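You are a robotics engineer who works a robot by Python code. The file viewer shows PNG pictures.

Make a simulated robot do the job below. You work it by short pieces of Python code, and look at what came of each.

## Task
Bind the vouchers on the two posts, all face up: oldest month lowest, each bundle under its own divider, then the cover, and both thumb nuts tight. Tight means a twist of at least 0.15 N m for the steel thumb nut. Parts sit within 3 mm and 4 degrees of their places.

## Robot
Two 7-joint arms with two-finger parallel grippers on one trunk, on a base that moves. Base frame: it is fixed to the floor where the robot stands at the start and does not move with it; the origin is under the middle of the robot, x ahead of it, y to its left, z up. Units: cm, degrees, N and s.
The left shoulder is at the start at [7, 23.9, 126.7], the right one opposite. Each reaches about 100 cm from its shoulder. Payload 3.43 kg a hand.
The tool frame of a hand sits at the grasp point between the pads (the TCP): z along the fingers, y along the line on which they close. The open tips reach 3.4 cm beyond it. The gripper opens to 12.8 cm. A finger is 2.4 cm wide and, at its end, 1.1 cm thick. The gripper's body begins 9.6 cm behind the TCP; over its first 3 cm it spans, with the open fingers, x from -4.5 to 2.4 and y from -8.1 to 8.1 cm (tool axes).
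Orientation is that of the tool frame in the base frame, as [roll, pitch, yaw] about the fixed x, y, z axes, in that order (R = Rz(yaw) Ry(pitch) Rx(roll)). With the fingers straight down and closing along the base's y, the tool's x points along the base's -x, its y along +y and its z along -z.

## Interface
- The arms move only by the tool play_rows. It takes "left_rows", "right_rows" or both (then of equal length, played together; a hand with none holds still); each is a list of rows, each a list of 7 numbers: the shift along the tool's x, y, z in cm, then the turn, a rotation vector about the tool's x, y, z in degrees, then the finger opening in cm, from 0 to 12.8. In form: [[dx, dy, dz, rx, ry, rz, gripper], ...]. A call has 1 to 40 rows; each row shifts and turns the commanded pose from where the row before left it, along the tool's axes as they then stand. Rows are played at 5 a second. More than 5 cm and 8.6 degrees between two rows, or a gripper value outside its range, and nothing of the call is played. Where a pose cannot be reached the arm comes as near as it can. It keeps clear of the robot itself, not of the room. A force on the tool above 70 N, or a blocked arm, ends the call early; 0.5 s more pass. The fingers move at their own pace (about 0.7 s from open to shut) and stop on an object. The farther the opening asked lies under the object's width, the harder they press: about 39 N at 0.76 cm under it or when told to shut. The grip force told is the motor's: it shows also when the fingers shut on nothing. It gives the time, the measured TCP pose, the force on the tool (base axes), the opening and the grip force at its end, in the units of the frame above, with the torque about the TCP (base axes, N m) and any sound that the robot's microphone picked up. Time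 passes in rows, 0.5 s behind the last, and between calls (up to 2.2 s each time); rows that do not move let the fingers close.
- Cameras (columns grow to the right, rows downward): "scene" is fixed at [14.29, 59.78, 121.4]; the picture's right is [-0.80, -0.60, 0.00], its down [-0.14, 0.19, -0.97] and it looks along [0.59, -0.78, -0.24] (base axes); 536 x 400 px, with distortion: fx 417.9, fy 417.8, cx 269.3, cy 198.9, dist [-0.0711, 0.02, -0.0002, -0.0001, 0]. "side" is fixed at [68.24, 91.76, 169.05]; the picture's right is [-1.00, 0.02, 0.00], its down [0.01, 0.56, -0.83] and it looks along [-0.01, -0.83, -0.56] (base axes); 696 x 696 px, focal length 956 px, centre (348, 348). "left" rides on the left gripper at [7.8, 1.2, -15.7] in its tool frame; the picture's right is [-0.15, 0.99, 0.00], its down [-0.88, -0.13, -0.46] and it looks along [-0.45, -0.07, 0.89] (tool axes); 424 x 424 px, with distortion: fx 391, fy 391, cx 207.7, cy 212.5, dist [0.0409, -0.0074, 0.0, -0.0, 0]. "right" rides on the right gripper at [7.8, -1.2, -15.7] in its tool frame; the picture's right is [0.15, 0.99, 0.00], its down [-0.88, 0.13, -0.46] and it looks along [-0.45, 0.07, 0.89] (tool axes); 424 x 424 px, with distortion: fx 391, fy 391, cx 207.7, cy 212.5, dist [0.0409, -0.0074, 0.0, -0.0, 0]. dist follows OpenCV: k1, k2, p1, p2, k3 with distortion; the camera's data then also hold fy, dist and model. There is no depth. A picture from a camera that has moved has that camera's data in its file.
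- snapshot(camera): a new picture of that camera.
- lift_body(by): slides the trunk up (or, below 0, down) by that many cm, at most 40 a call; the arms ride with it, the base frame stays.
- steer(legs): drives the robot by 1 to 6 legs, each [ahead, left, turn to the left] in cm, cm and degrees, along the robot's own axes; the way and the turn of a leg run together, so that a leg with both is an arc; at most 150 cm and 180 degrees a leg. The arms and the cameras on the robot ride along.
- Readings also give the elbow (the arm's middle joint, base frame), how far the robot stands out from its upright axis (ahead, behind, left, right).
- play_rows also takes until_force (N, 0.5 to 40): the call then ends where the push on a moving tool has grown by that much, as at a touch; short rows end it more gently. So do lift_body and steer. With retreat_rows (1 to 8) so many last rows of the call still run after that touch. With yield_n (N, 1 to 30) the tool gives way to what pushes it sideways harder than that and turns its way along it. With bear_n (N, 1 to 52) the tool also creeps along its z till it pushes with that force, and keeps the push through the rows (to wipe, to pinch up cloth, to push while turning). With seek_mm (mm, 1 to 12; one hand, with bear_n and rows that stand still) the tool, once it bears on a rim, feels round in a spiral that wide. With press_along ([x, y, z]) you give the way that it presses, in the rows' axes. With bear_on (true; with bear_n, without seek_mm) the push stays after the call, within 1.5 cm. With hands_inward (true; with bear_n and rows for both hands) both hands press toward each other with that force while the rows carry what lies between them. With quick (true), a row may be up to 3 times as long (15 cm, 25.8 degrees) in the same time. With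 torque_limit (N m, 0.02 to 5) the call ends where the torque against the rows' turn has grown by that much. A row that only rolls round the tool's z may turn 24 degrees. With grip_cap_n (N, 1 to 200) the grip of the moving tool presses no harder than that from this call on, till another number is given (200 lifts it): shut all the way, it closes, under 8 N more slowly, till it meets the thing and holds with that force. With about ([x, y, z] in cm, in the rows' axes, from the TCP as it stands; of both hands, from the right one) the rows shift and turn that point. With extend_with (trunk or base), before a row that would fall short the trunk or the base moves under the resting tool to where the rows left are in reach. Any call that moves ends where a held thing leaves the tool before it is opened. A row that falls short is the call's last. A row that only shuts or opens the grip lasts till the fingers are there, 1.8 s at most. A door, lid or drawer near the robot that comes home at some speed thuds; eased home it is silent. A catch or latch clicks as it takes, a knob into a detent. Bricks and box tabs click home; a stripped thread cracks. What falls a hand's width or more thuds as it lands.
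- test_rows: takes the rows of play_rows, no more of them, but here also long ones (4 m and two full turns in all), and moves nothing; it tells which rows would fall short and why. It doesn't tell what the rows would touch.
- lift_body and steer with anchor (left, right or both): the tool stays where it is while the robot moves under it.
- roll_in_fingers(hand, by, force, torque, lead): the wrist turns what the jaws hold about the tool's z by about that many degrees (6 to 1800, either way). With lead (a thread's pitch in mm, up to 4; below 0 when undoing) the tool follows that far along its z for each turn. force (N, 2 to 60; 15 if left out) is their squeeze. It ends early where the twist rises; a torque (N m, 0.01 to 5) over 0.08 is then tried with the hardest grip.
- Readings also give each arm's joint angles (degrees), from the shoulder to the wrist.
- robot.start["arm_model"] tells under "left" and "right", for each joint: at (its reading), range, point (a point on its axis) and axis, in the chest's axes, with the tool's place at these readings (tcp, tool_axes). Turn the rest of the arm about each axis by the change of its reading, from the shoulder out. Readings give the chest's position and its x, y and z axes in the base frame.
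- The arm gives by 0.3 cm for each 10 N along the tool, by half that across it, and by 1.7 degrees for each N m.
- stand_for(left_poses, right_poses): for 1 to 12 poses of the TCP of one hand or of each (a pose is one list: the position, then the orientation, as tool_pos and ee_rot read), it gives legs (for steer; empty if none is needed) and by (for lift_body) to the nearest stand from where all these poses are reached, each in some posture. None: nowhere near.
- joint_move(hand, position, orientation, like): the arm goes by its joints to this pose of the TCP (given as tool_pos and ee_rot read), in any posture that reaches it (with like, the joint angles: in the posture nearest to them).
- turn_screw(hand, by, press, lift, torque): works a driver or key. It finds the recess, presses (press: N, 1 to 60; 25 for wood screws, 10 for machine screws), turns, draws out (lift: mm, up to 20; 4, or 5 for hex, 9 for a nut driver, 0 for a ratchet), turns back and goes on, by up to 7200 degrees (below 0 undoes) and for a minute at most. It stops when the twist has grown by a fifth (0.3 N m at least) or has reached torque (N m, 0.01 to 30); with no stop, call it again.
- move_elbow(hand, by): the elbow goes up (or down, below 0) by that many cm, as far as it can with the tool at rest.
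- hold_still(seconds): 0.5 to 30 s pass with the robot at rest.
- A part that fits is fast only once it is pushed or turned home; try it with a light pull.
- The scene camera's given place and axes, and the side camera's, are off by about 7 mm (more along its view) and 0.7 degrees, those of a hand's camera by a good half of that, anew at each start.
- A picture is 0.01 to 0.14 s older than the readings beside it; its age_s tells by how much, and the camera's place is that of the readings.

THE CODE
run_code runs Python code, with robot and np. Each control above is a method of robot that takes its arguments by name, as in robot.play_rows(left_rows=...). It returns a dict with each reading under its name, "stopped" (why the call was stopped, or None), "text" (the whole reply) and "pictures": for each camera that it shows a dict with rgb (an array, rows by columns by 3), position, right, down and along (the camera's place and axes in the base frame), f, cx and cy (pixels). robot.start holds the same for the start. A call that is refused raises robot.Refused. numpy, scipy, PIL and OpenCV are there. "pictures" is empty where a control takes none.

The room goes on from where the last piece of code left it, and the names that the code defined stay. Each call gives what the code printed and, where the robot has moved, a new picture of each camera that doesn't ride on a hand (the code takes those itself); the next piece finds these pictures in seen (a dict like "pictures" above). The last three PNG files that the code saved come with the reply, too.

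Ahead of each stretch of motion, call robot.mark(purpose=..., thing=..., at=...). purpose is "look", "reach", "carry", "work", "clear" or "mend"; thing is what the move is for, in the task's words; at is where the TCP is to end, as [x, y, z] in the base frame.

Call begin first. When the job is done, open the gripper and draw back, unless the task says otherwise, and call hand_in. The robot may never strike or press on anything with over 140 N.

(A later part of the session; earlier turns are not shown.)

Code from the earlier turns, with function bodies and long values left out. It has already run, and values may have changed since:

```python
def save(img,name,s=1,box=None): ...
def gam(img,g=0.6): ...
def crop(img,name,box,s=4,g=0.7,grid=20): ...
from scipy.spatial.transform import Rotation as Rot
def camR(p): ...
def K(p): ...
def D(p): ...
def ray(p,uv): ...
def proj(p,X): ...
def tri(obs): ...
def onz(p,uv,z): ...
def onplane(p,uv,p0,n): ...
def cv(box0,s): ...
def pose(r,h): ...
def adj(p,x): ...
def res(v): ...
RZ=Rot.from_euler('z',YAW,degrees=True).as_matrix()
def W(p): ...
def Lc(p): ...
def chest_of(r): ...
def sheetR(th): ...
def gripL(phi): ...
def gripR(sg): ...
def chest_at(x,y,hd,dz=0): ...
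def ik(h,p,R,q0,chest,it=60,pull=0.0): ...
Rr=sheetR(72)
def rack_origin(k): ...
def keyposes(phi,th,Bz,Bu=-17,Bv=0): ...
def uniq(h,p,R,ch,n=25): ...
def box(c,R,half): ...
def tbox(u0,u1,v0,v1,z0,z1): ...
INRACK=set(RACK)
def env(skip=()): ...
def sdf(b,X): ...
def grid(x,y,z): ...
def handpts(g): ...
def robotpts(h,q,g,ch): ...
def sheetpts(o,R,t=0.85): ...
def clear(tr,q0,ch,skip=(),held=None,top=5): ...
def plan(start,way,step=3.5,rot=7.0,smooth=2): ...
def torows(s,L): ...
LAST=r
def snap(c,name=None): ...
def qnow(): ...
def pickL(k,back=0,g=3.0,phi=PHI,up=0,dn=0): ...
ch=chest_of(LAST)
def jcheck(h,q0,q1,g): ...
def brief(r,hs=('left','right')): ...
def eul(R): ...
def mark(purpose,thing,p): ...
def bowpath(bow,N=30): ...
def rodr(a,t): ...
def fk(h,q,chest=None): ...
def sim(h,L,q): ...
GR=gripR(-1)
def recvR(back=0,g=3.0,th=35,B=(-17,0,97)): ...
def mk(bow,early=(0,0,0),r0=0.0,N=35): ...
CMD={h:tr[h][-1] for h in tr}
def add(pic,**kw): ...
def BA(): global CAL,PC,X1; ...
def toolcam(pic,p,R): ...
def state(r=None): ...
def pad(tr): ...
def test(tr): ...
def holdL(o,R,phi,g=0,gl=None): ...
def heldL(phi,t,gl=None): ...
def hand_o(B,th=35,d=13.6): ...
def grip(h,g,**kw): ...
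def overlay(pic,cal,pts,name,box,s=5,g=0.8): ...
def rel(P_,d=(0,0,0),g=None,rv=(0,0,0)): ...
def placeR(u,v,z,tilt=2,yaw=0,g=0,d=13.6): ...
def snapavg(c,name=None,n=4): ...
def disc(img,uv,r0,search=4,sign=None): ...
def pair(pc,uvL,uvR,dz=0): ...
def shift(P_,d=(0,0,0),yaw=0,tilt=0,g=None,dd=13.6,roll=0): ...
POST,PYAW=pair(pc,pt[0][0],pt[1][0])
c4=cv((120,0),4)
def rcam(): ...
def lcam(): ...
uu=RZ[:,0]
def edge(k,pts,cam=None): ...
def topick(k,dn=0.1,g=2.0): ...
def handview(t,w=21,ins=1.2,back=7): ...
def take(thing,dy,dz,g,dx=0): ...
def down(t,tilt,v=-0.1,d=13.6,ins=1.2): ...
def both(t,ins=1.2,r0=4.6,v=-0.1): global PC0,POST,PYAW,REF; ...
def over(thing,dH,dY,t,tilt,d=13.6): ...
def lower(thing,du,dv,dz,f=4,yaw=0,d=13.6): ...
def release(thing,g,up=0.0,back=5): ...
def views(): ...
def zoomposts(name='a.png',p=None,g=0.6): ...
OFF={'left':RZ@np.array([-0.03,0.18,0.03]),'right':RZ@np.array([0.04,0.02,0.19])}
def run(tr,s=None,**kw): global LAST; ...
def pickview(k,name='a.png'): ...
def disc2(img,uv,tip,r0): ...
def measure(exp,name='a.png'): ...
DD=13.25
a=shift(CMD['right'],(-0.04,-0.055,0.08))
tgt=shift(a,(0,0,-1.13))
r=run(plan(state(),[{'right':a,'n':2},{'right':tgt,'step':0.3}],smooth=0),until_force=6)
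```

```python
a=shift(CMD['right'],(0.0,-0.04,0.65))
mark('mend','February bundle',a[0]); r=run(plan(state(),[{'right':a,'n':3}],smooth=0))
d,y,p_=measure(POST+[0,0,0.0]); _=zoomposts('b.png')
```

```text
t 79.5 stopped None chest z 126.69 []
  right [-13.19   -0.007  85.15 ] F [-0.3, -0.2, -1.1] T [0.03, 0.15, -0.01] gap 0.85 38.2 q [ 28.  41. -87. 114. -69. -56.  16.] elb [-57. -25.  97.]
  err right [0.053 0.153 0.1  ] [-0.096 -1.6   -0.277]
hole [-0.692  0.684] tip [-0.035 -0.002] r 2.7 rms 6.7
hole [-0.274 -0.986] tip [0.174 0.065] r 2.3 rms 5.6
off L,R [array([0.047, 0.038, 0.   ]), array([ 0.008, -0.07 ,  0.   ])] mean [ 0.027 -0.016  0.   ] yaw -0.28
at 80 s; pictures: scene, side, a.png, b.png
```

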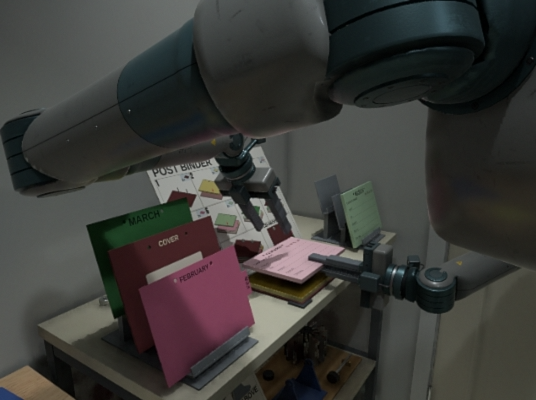

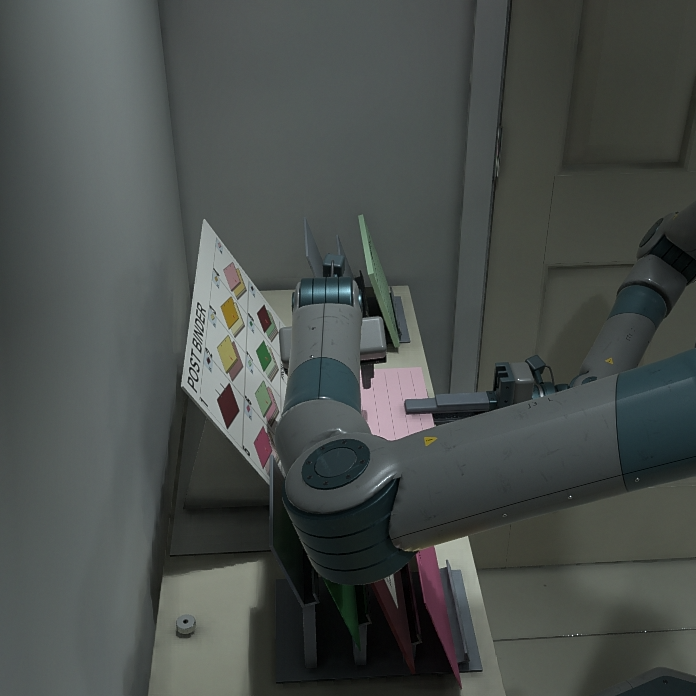

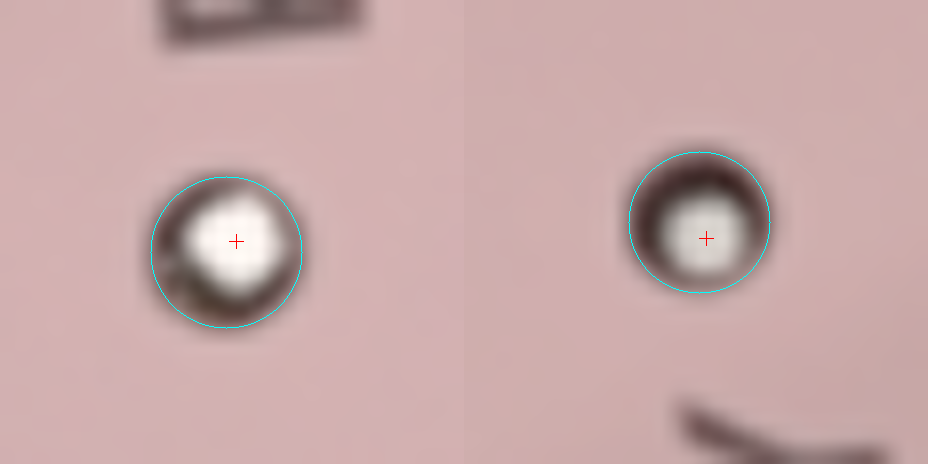

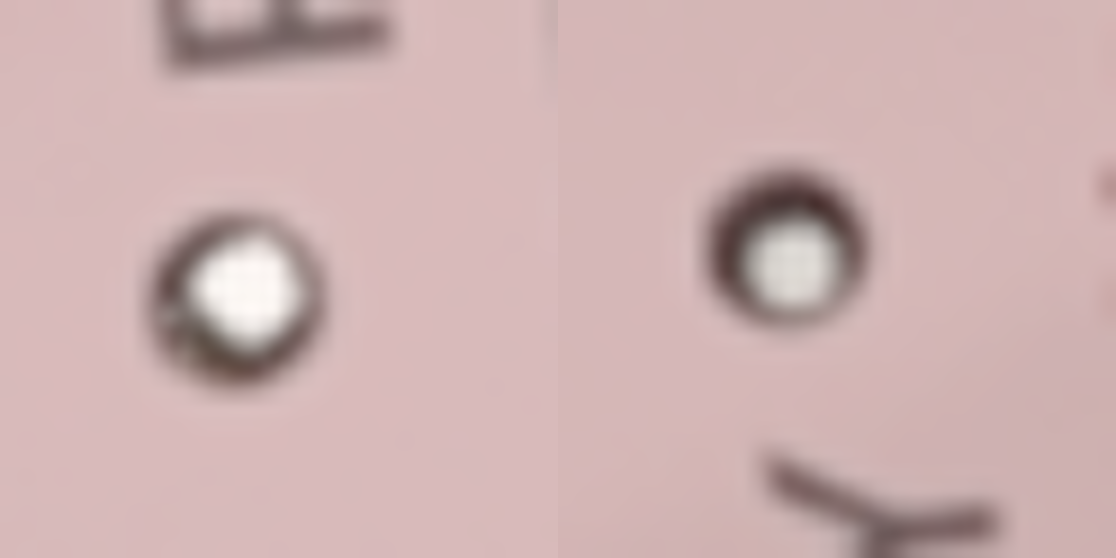

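```python
def sync(h,sag=0):
    p,R=pose(LAST,h); CMD[h]=(p-OFF[h],RZ@Rot.from_euler('y',-sag,degrees=True).as_matrix()@RZ.T@R,CMD[h][2])
p_old=CMD['right'][0]; sync('right',0.3); CMD['right']=((CMD['right'][0]+p_old)/2,CMD['right'][1],0)
a=shift(CMD['right'],(-0.025,-0.07,-0.25),yaw=0.25,tilt=1.0,dd=DD)
mark('mend','February bundle',a[0]); r=run(plan(state(),[{'right':a,'n':3}],smooth=0))
d,y,p_=measure(POST+[0,0,0.15]); _=zoomposts('b.png')
```

```text
t 80.7 stopped None chest z 126.69 []
  right [-13.227  -0.145  85.07 ] F [0.3, 0.6, -0.1] T [0.04, 0.16, 0.01] gap 0.85 38.8 q [ 28.  42. -87. 115. -68. -56.  16.] elb [-57. -25.  97.]
  err right [0.032 0.076 0.084] [ 0.1    0.    -0.151]
hole [-0.105 -0.989] tip [-0.001 -0.009] r 2.7 rms 6.3
hole [ 0.44  -0.867] tip [ 0.185 -0.008] r 2.4 rms 5.3
off L,R [array([-0.001, -0.062,  0.   ]), array([-0.036, -0.055,  0.   ])] mean [-0.019 -0.059  0.   ] yaw -0.25
at 81 s; pictures: scene, side, a.png, b.png
```

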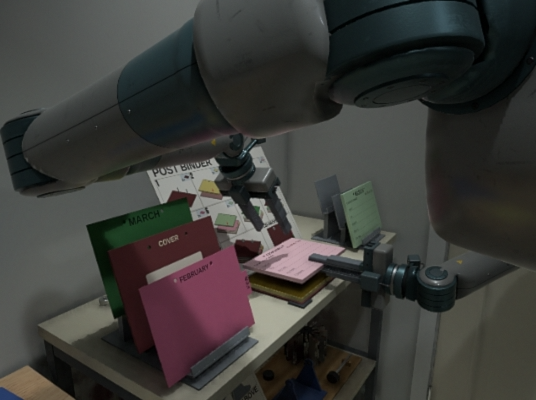

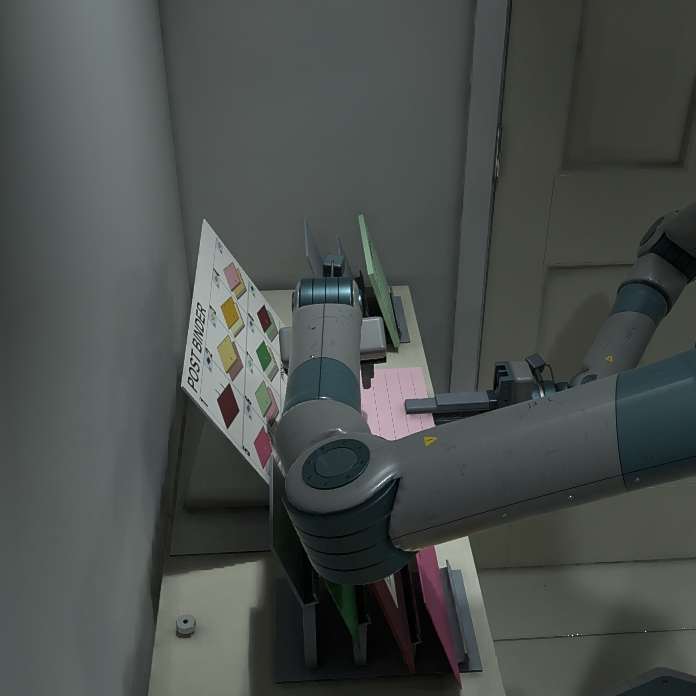

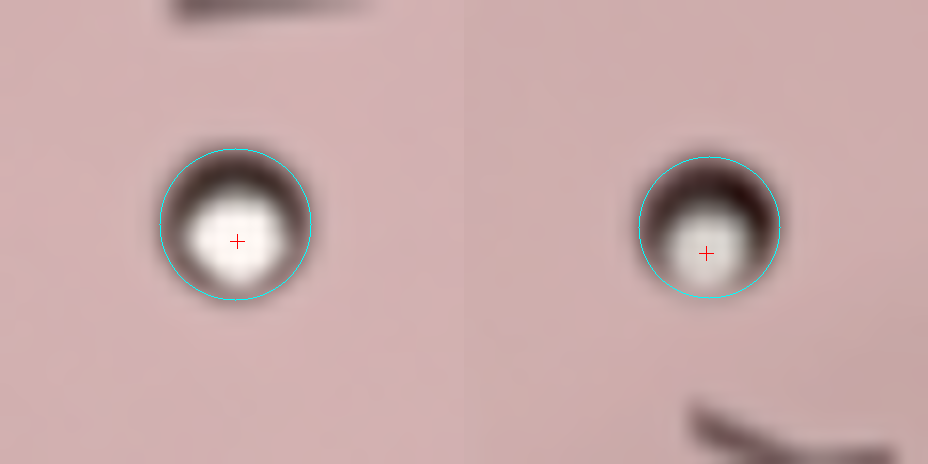

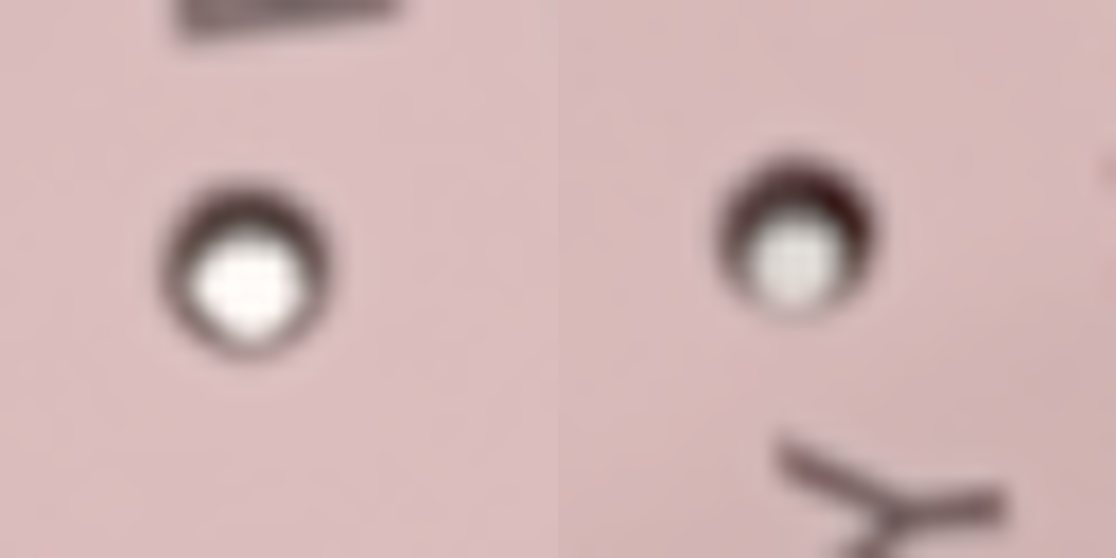

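```python
a=shift(CMD['right'],(0.015,0.04,-0.05)); tgt=shift(a,(0,0,83.56-a[0][2]))
mark('carry','February bundle',tgt[0]); r=run(plan(state(),[{'right':a,'n':2},{'right':tgt,'step':0.3}],smooth=0),until_force=6)
if r['stopped'] is None and r['right_torque'][1]>-0.1: r=release('February bundle',1.5,back=5.2)
_=views(); _=zoomposts('c.png')
```

```text
t 82.8 stopped stopped in row 7 (right hand): the force on the tool changed by as much as was asked; the commanded pose now lies on the row's line, as far along as the tool got chest z 126.69 []
  right [-13.246  -0.124  84.4  ] F [-1.1, 0.0, -0.3] T [-0.03, -0.18, -0.04] gap 0.85 39.3 q [ 26.  40. -87. 112. -73. -56.  20.] elb [-57. -25.  96.]
  short by [ 0.    0.   -0.65]
  err right [-0.002  0.057  0.19 ] [ 0.101 -2.3   -0.449]
at 83 s; pictures: scene, side, a.png, b.png, c.png
```

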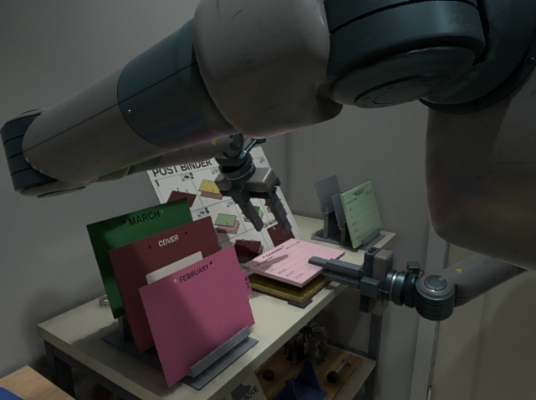

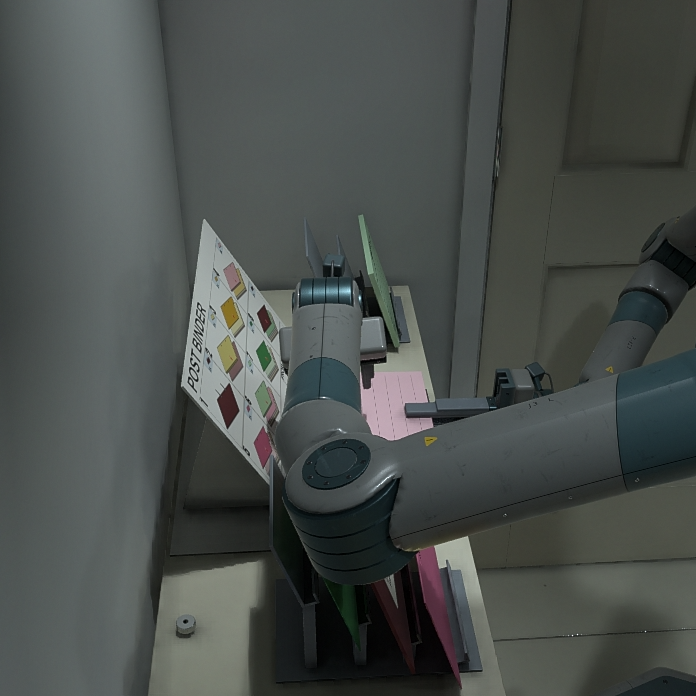

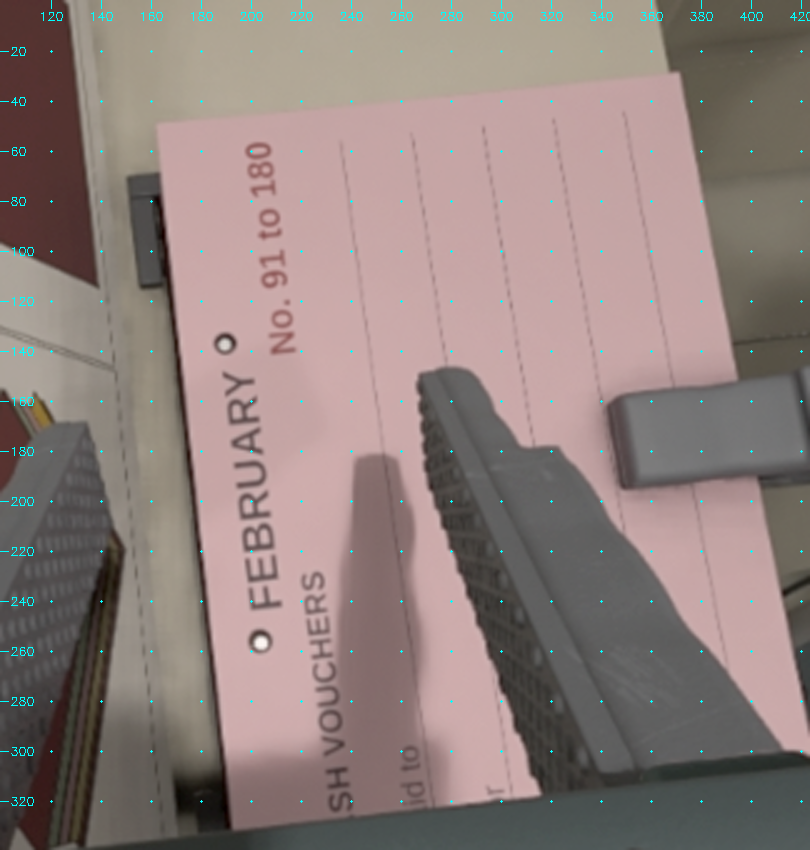

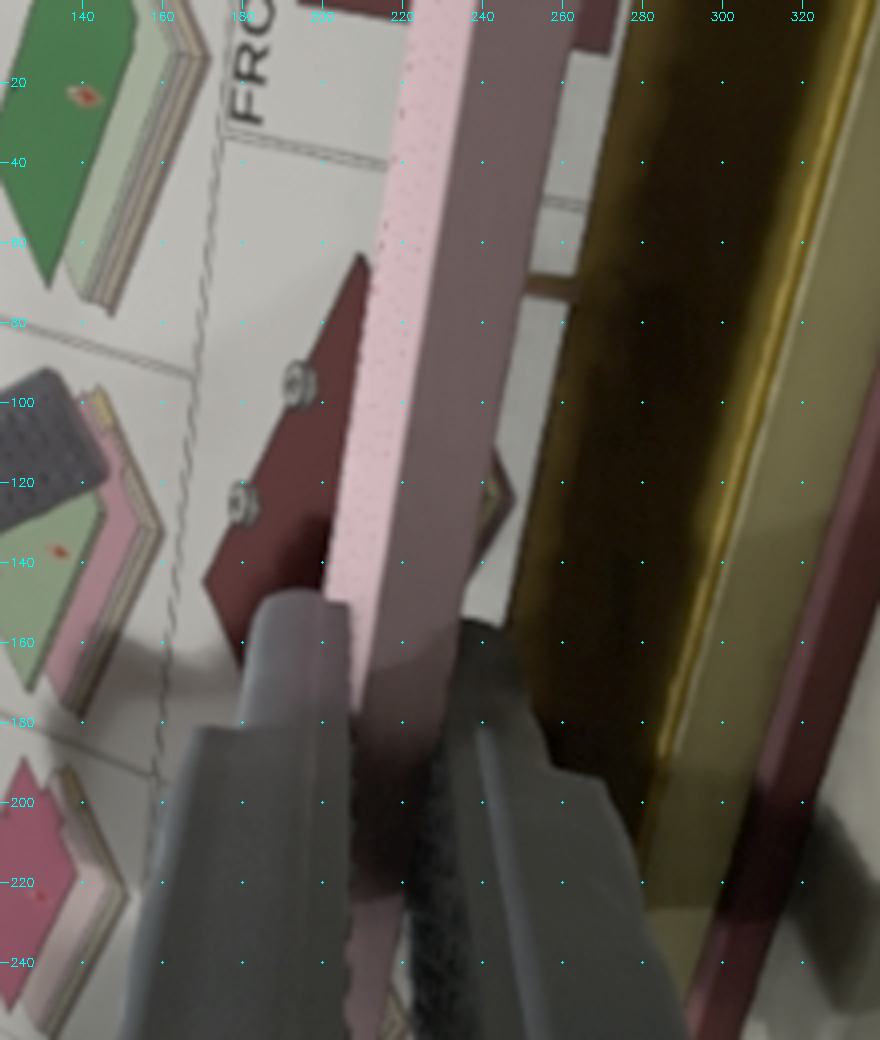

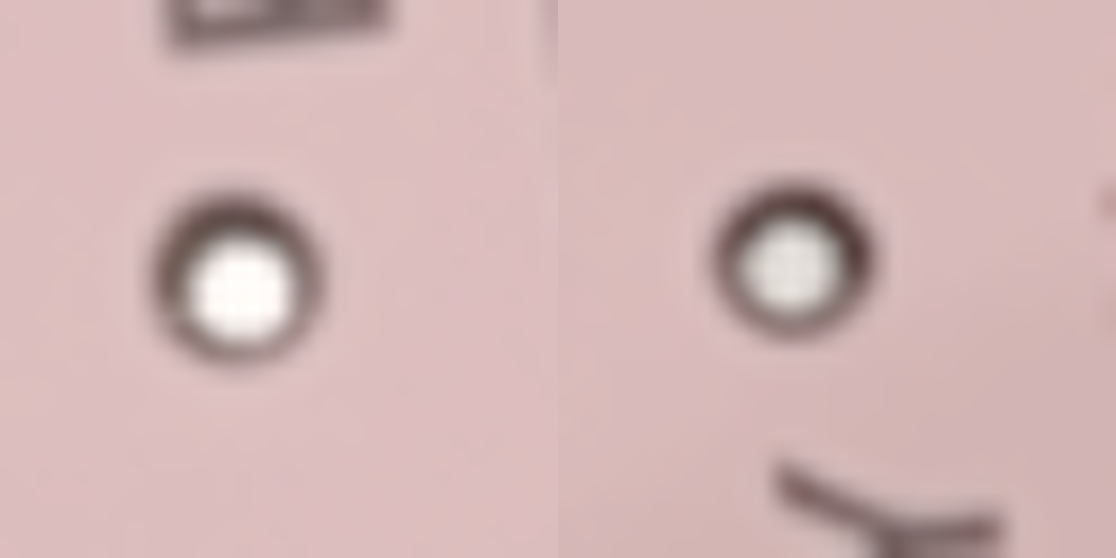

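```python
sync('right',0)
a=shift(shift(CMD['right'],(0,0.2,0)),tilt=0.5,dd=0)
mark('mend','February bundle',a[0]); r=run(plan(state(),[{'right':a,'n':6}],smooth=0))
_=zoomposts('b.png')
```

```text
t 84.0 stopped None chest z 126.69 []
  right [-13.225  -0.105  84.37 ] F [-1.8, -0.8, 0.5] T [0.02, 0.1, -0.06] gap 0.85 38.6 q [ 26.  40. -87. 112. -72. -56.  18.] elb [-57. -25.  96.]
  err right [ 0.061 -0.161  0.16 ] [-0.097  0.5    0.1  ]
at 84 s; pictures: scene, side, b.png
```

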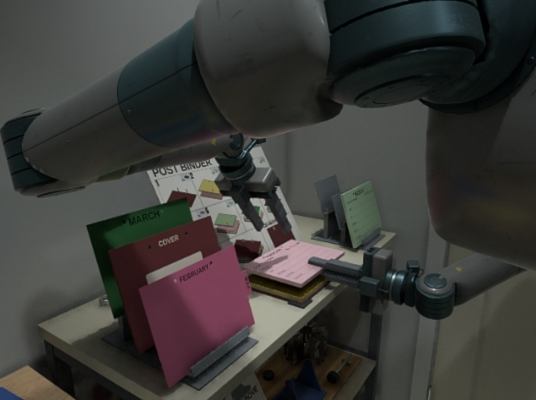

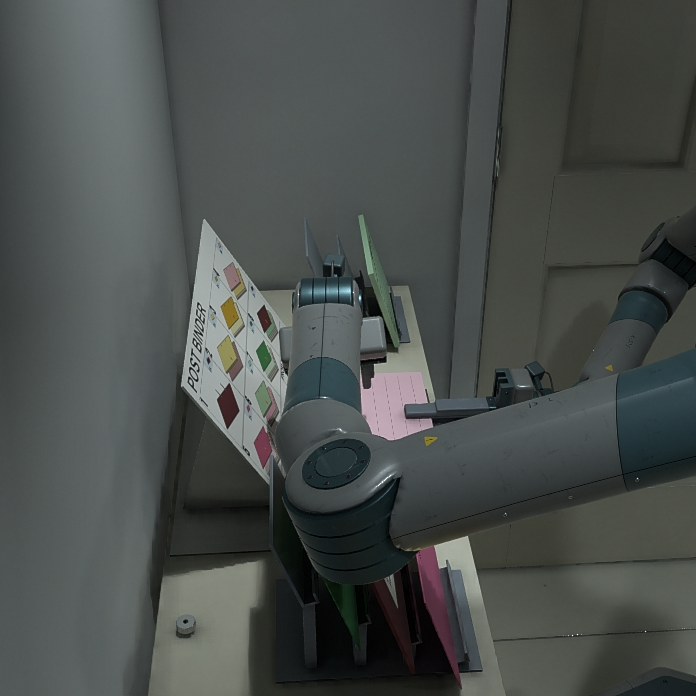

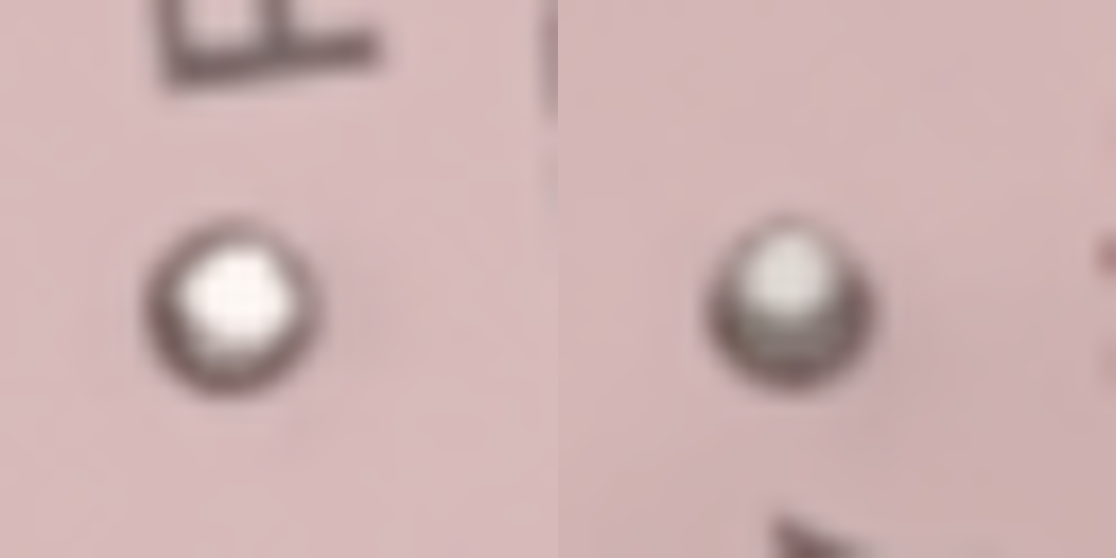

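```python
def tilt_of(P_): return np.degrees(np.arcsin(-P_[1][2,2]))
print(tilt_of(CMD['right']))
a=shift(CMD['right'],(-0.02,-0.07,83.58-CMD['right'][0][2]),tilt=2-tilt_of(CMD['right']),dd=0)
mark('carry','February bundle',a[0]); r=run(plan(state(),[{'right':a,'n':5}],smooth=0),until_force=7)
if r['stopped'] is None and r['right_torque'][1]>-0.1: r=release('February bundle',1.5,back=5.2)
_=views()
```

```text
-0.7000030456916868
t 85.6 stopped None chest z 126.69 []
  right [-13.226   0.055  83.68 ] F [0.1, -0.2, 0.4] T [-0.03, 0.13, -0.01] gap 0.85 39.1 q [ 27.  41. -87. 113. -68. -55.  16.] elb [-57. -25.  96.]
  err right [0.08  0.069 0.1  ] [-0.088  0.3   -0.001]
t 88.4 stopped None chest z 126.7 []
  right [-18.48   -0.051  83.78 ] F [-0.2, -0.8, -0.1] T [0.0, -0.01, 0.01] gap 1.52 0.0 q [ 23.  45. -88. 118. -72. -58.  16.] elb [-60. -25.  97.]
  err right [ 0.026 -0.037  0.2  ] [ 0.013  0.4   -0.   ]
at 88 s; pictures: scene, side, a.png, b.png
```

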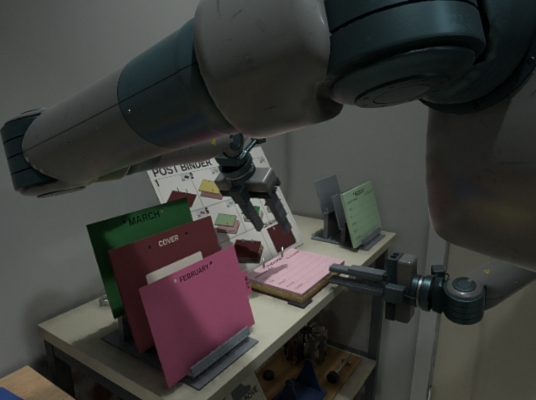

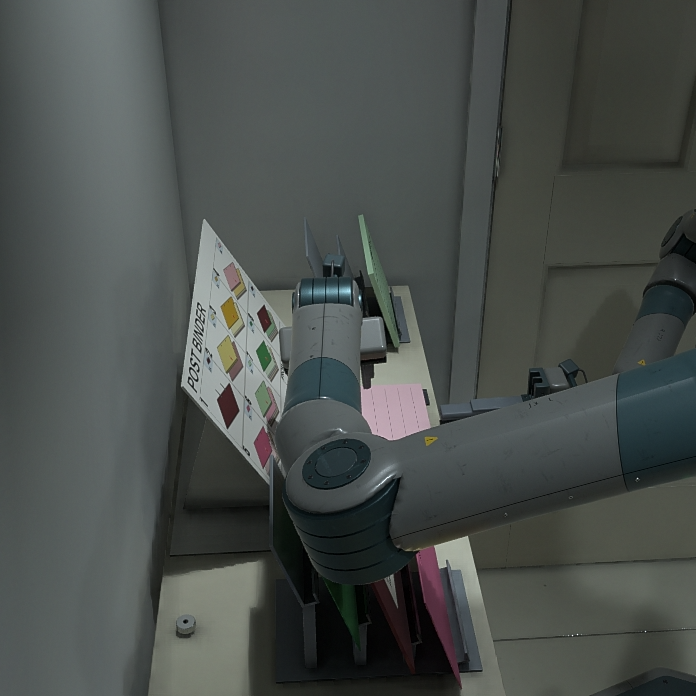

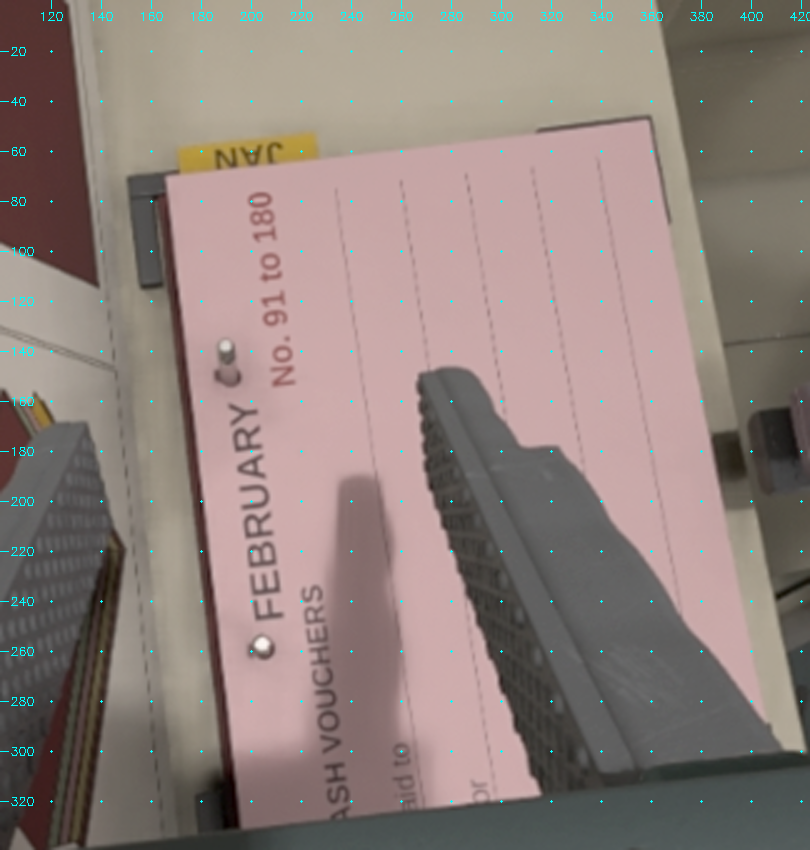

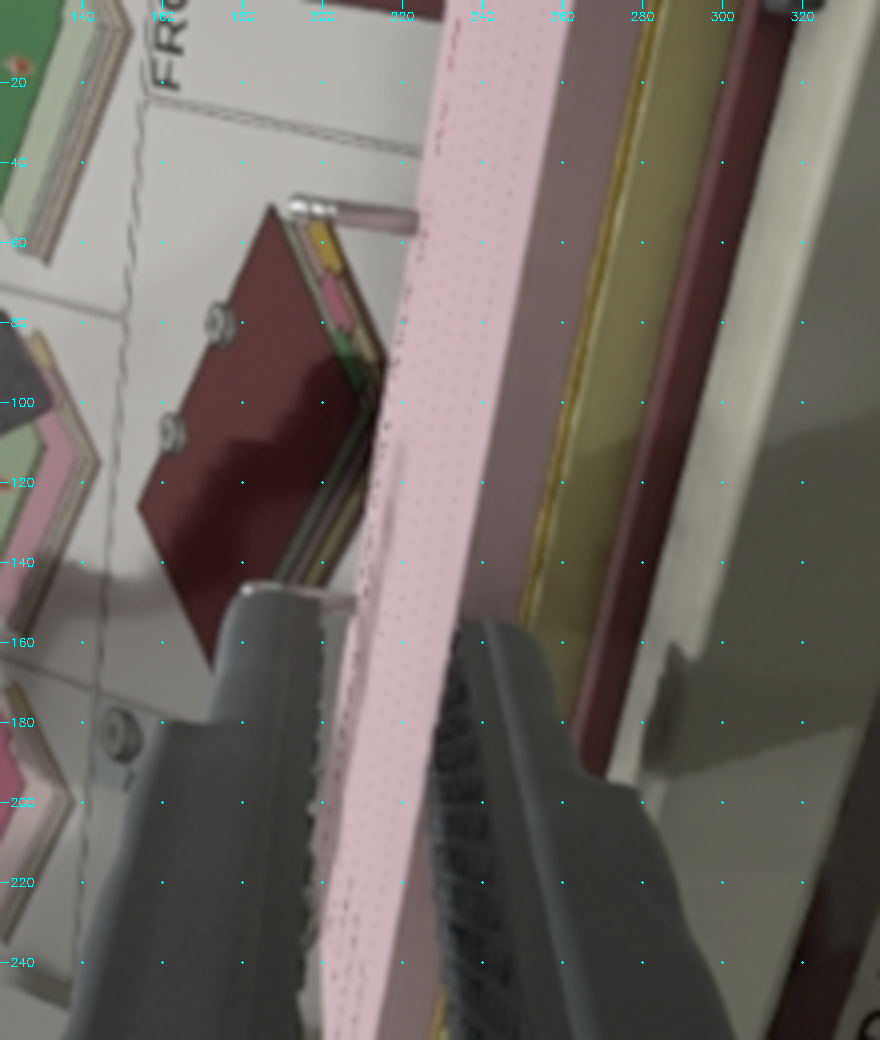

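```python
p_old=CMD['right'][0]; sync('right',0.05); CMD['right']=(p_old,CMD['right'][1],1.5)
for nm,a,u in [('stack far',(419,200),1.2),('stack far',(365,530),1.2),('stack near',(535,200),-13.6),('stack near',(480,500),-13.6),('board near',(690,200),-13.6),('post',(285,205),0),('post',(240,590),0)]:
    print(nm,Lc(onplane(rcam(),c4(*a),W([u,0,0]),uu)))
PH=45; GL=np.array([-0.2,8.8,0]); BH=(-17,-1,100); k='febD'; o=rack_origin(k)
t=pickL(k,0,2.0,PH,dn=0.15)
tr=plan(state(),[{'left':(W([-6,12,103]),sheetR(78)@gripL(50),4),'right':(W([-21,-1,90]),sheetR(18)@GR,2.2)},{'left':(W([-7,40,103.5]),Rr@gripL(PH),2.5),'right':recvR(7,2.5,B=BH)},{'left':pickL(k,8.5,2.0,PH,dn=0.15)},{'left':t,'step':1.7}])
qq=clear(tr,qnow(),ch,top=10)
st={h:tr[h][-1] for h in tr}; st['left']=rel(t,g=0)
trB=plan(st,[{'left':holdL(o+Rr@[3,0,0.3],Rr,PH),'step':1.5},{'left':holdL(o+Rr@[11,-2,2.5],Rr,PH)},{'left':holdL(hand_o(BH),sheetR(35),PH),'rot':5.5}])
clear(trB,qq,ch,skip=(k,),held=heldL(PH,0.1),top=10)
test(tr);print(robot.test_rows(left_rows=torows(CMD['left'],tr['left'][1::2]+trB['left']))['text'])
```

```text
stack far [ 1.2   -4.385 82.335]
stack far [ 1.2    2.539 82.379]
stack near [-13.6    -5.806  82.368]
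stack near [-13.6    -2.237  82.339]
board near [-13.6    -6.064  80.556]
post [-0.    -4.01  85.049]
post [ 0.     3.917 85.025]
rows 24 [(('left', 'fing', 'febD'), 0.8, 19), (('left', 'fing', 'febD_sup'), 0.9, 23), (('left', 'fing', 'cov'), 1.4, 23), (('right', 'fing', 'table'), 1.8, 0), (('right', 'fing', 'board'), 1.9, 0), (('left', 'fing', 'cov_sup'), 2.2, 23), (('left', 'body', 'cov'), 3.2, 23), (('left', 'fing', 'cov_lip'), 3.6, 23), (('left', 'body', 'marD'), 3.6, 23), (('left', 'fing', 'sign'), 4.5, 0)]
left end [ 49.  87. -77. 122. -57.  41. -51.] min [  49.   30.  -83.  100. -104.   41.  -57.] max [ 72.  94. -72. 130. -48.  55.  11.] err 0.0
right end [  16.   44.  -79.  113. -114.  -70.   39.] min [  16.   44.  -88.  113. -114.  -71.   17.] max [ 22.  45. -79. 117. -74. -58.  39.] err 0.0
rows 18 [(('left', 'sheet', 'febD_sup'), 0.2, 1), (('left', 'sheet', 'febD_lip'), 0.2, 2), (('left', 'sheet', 'table'), 0.6, 0), (('left', 'fing', 'febD_sup'), 1.0, 0), (('left', 'fing', 'cov'), 2.4, 0), (('LR', 'sheet', 'fing'), 3.0, 14), (('left', 'fing', 'cov_sup'), 3.1, 0), (('left', 'body', 'cov'), 3.3, 0), (('left', 'sheet', 'cov_lip'), 3.3, 0), (('left', 'body', 'marD'), 3.4, 14)]
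left end [ 66.  39. -69. 100. -52.  57.   2.] min [ 49.  39. -77. 100. -59.  42. -50.] max [ 66.  88. -66. 126. -52.  57.   2.] err 0.0
every row is in reach
every row is in reach
at 88 s; pictures: scene, side
```

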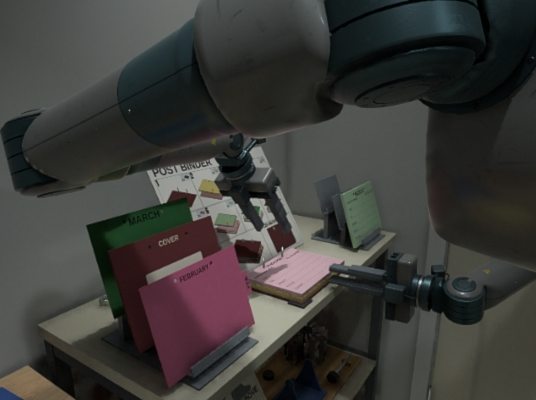

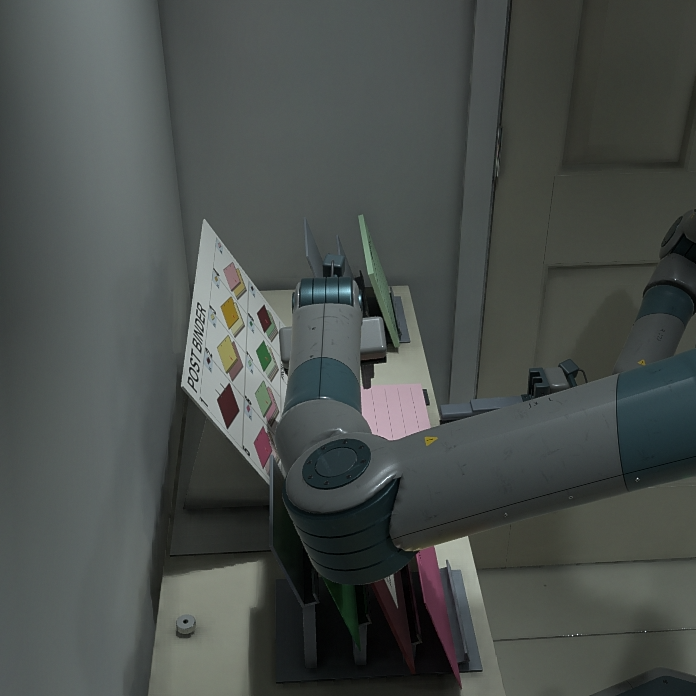

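```python
PH=54; GL=np.array([0.1,8.9,0])
t=pickL(k,0,2.0,PH,dn=0.15)
tr=plan(state(),[{'left':(W([-6.5,12,102.5]),sheetR(78)@gripL(54),4),'right':(W([-21,-1,90]),sheetR(18)@GR,2.2)},{'left':(W([-7.5,40,102]),Rr@gripL(PH),2.3),'right':recvR(7,2.5,B=BH)},{'left':pickL(k,7.5,2.0,PH,dn=0.15)},{'left':t,'step':1.6}])
qq=clear(tr,qnow(),ch,top=10)
st={h:tr[h][-1] for h in tr}; st['left']=rel(t,g=0)
wayB=[{'left':holdL(o+Rr@[3,0,0.3],Rr,PH),'step':1.5},{'left':holdL(o+Rr@[10,-2,2.5],Rr,PH)},{'left':holdL(hand_o(BH),sheetR(35),PH),'rot':5.5}]
trB=plan(st,wayB)
clear(trB,qq,ch,skip=(k,),held=heldL(PH,0.1),top=10)
test(tr);print(robot.test_rows(left_rows=torows(CMD['left'],tr['left'][1::2]+trB['left']))['text'])
```

```text
rows 24 [(('left', 'fing', 'febD'), 0.8, 19), (('left', 'fing', 'febD_sup'), 1.3, 23), (('left', 'fing', 'cov'), 1.4, 23), (('right', 'fing', 'table'), 1.8, 0), (('right', 'fing', 'board'), 1.9, 0), (('left', 'fing', 'cov_sup'), 2.2, 23), (('left', 'body', 'marD'), 2.4, 23), (('left', 'body', 'cov'), 2.7, 23), (('left', 'fing', 'cov_lip'), 3.8, 23), (('left', 'fing', 'sign'), 4.5, 0)]
left end [ 55.  84. -78. 123. -68.  50. -37.] min [  55.   30.  -83.  100. -104.   50.  -42.] max [ 74.  90. -74. 130. -60.  58.  12.] err 0.0
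right end [  16.   44.  -79.  113. -114.  -70.   39.] min [  16.   44.  -88.  113. -114.  -71.   17.] max [ 22.  45. -79. 117. -74. -58.  39.] err 0.0
rows 18 [(('left', 'sheet', 'febD_sup'), 0.2, 1), (('left', 'sheet', 'febD_lip'), 0.2, 2), (('left', 'sheet', 'table'), 0.6, 0), (('left', 'fing', 'febD_sup'), 1.4, 0), (('left', 'fing', 'cov'), 2.4, 0), (('left', 'body', 'marD'), 2.4, 1), (('left', 'body', 'cov'), 2.9, 0), (('LR', 'sheet', 'fing'), 2.9, 14), (('left', 'fing', 'cov_sup'), 3.1, 0), (('left', 'sheet', 'cov_lip'), 3.3, 0)]
left end [ 70.  35. -71.  94. -50.  68.   0.] min [ 55.  35. -77.  94. -68.  50. -37.] max [ 70.  85. -68. 126. -50.  68.   0.] err 0.0
every row is in reach
every row is in reach
at 88 s; pictures: scene, side
```

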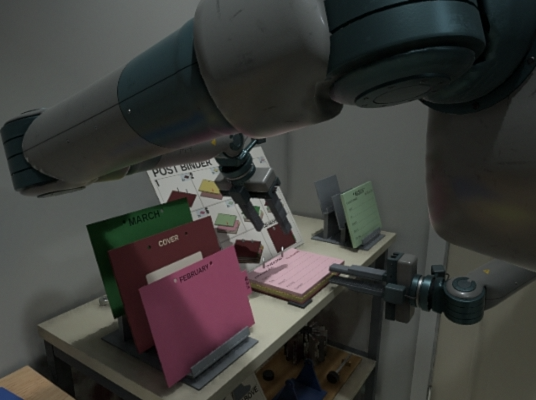

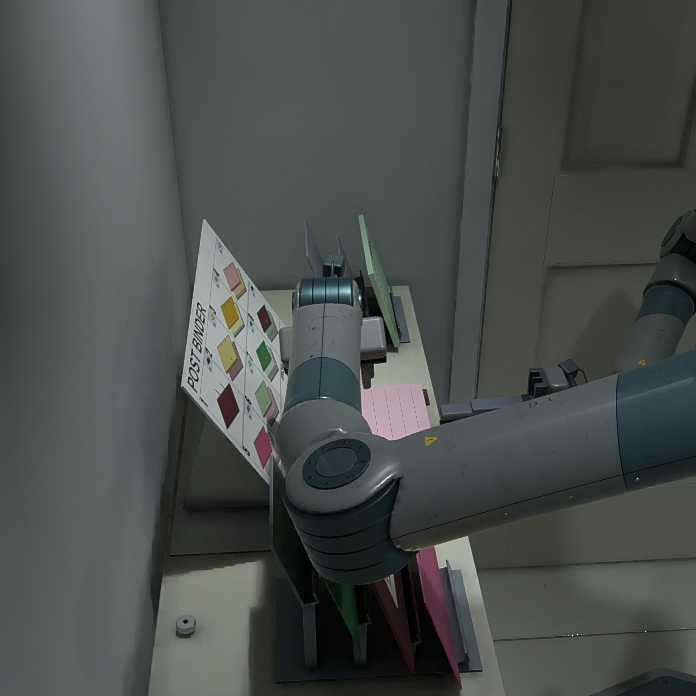

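```python
mark('reach','February divider',t[0]); r=run(tr)
_=pickview(k)
```

```text
t 94.3 stopped None chest z 126.63 []
  left [-7.226 42.433 93.85 ] F [0.3, 0.3, -0.2] T [-0.01, 0.04, 0.04] gap 2.2 0.1 q [ 54.  85. -78. 124. -68.  49. -37.] elb [-17.  84. 123.]
  right [-22.647  -0.997  96.1  ] F [0.7, 0.5, -0.5] T [0.0, 0.03, 0.01] gap 2.45 0.1 q [  22.   45.  -88.  113. -111.  -75.   37.] elb [-61. -26.  97.]
  err left [-0.231  0.183 -0.135] [-0.479  0.245  0.311]
  err right [0.087 0.003 0.115] [-0.101  0.2    0.3  ]
at 94 s; pictures: scene, side, a.png
```

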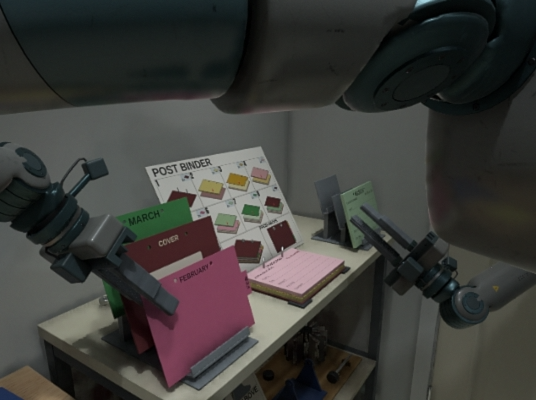

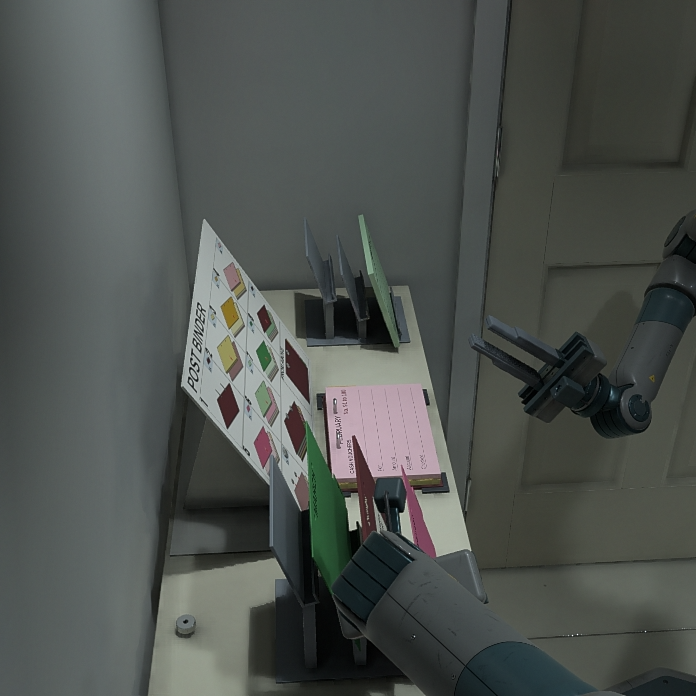

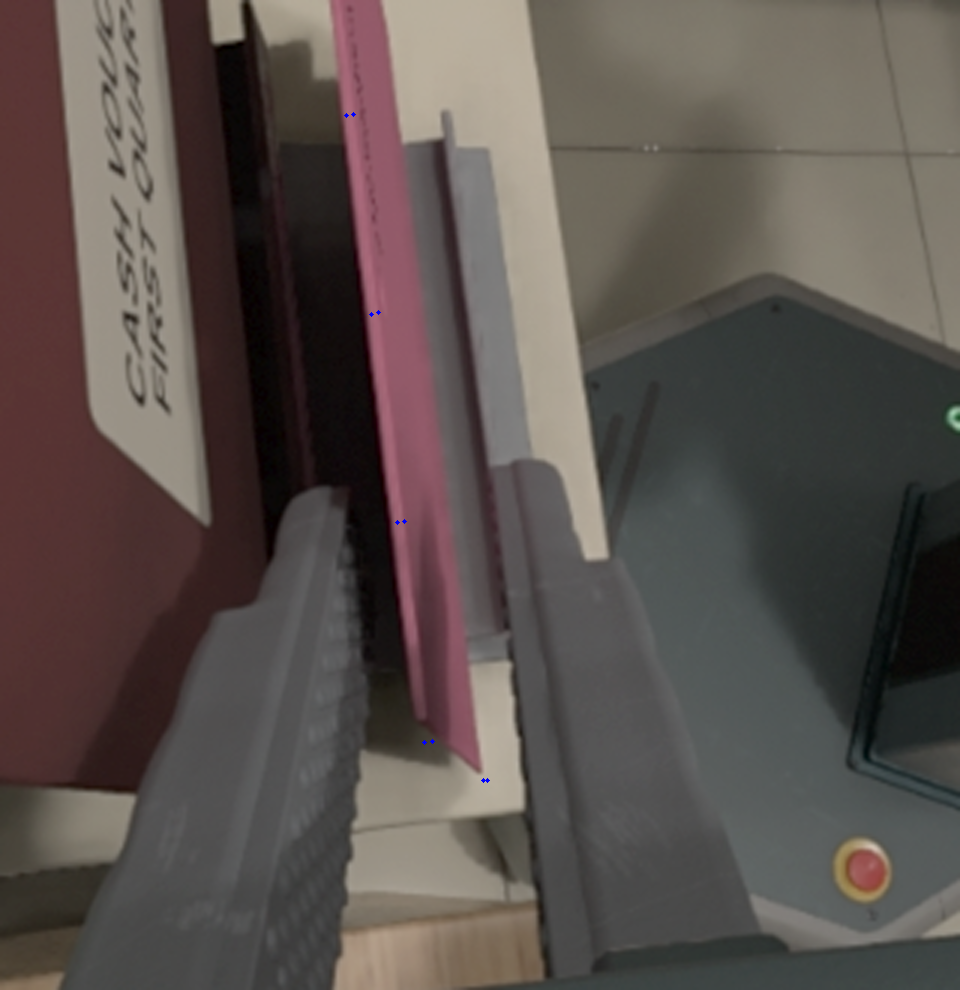

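```python
r=grip('left',0)
trB=plan(state(),wayB)
if r['left_gripper_force']>30 and test(trB):
    mark('carry','February divider',trB['left'][-1][0]); INRACK.discard(k); r=run(trB)
    handview(0.1)
```

```text
t 94.9 stopped None chest z 126.63 []
  left [-7.224 42.473 93.86 ] F [-0.1, 0.4, 0.2] T [0.03, -0.04, 0.06] gap 0.05 39.3 q [ 54.  85. -78. 124. -68.  49. -37.] elb [-17.  84. 123.]
  text: ['left_mean force: [0.32, 0.26, 0.06]', 'right_mean force: [0.33, -0.07, -0.25]']
  err left [-0.229  0.223 -0.125] [-0.479  0.245  0.311]
every row is in reach
t 99.9 stopped None chest z 126.69 []
  left [ -5.884   8.03  107.9  ] F [-0.9, 0.2, -1.1] T [0.03, -0.02, 0.01] gap 0.05 39.4 q [ 72.  37. -75.  95. -47.  64.  -2.] elb [  1.  55. 116.]
  err left [-0.107  0.13   0.042] [-0.597  0.225 -0.04 ]
at 100 s; pictures: scene, side, a.png, b.png
```

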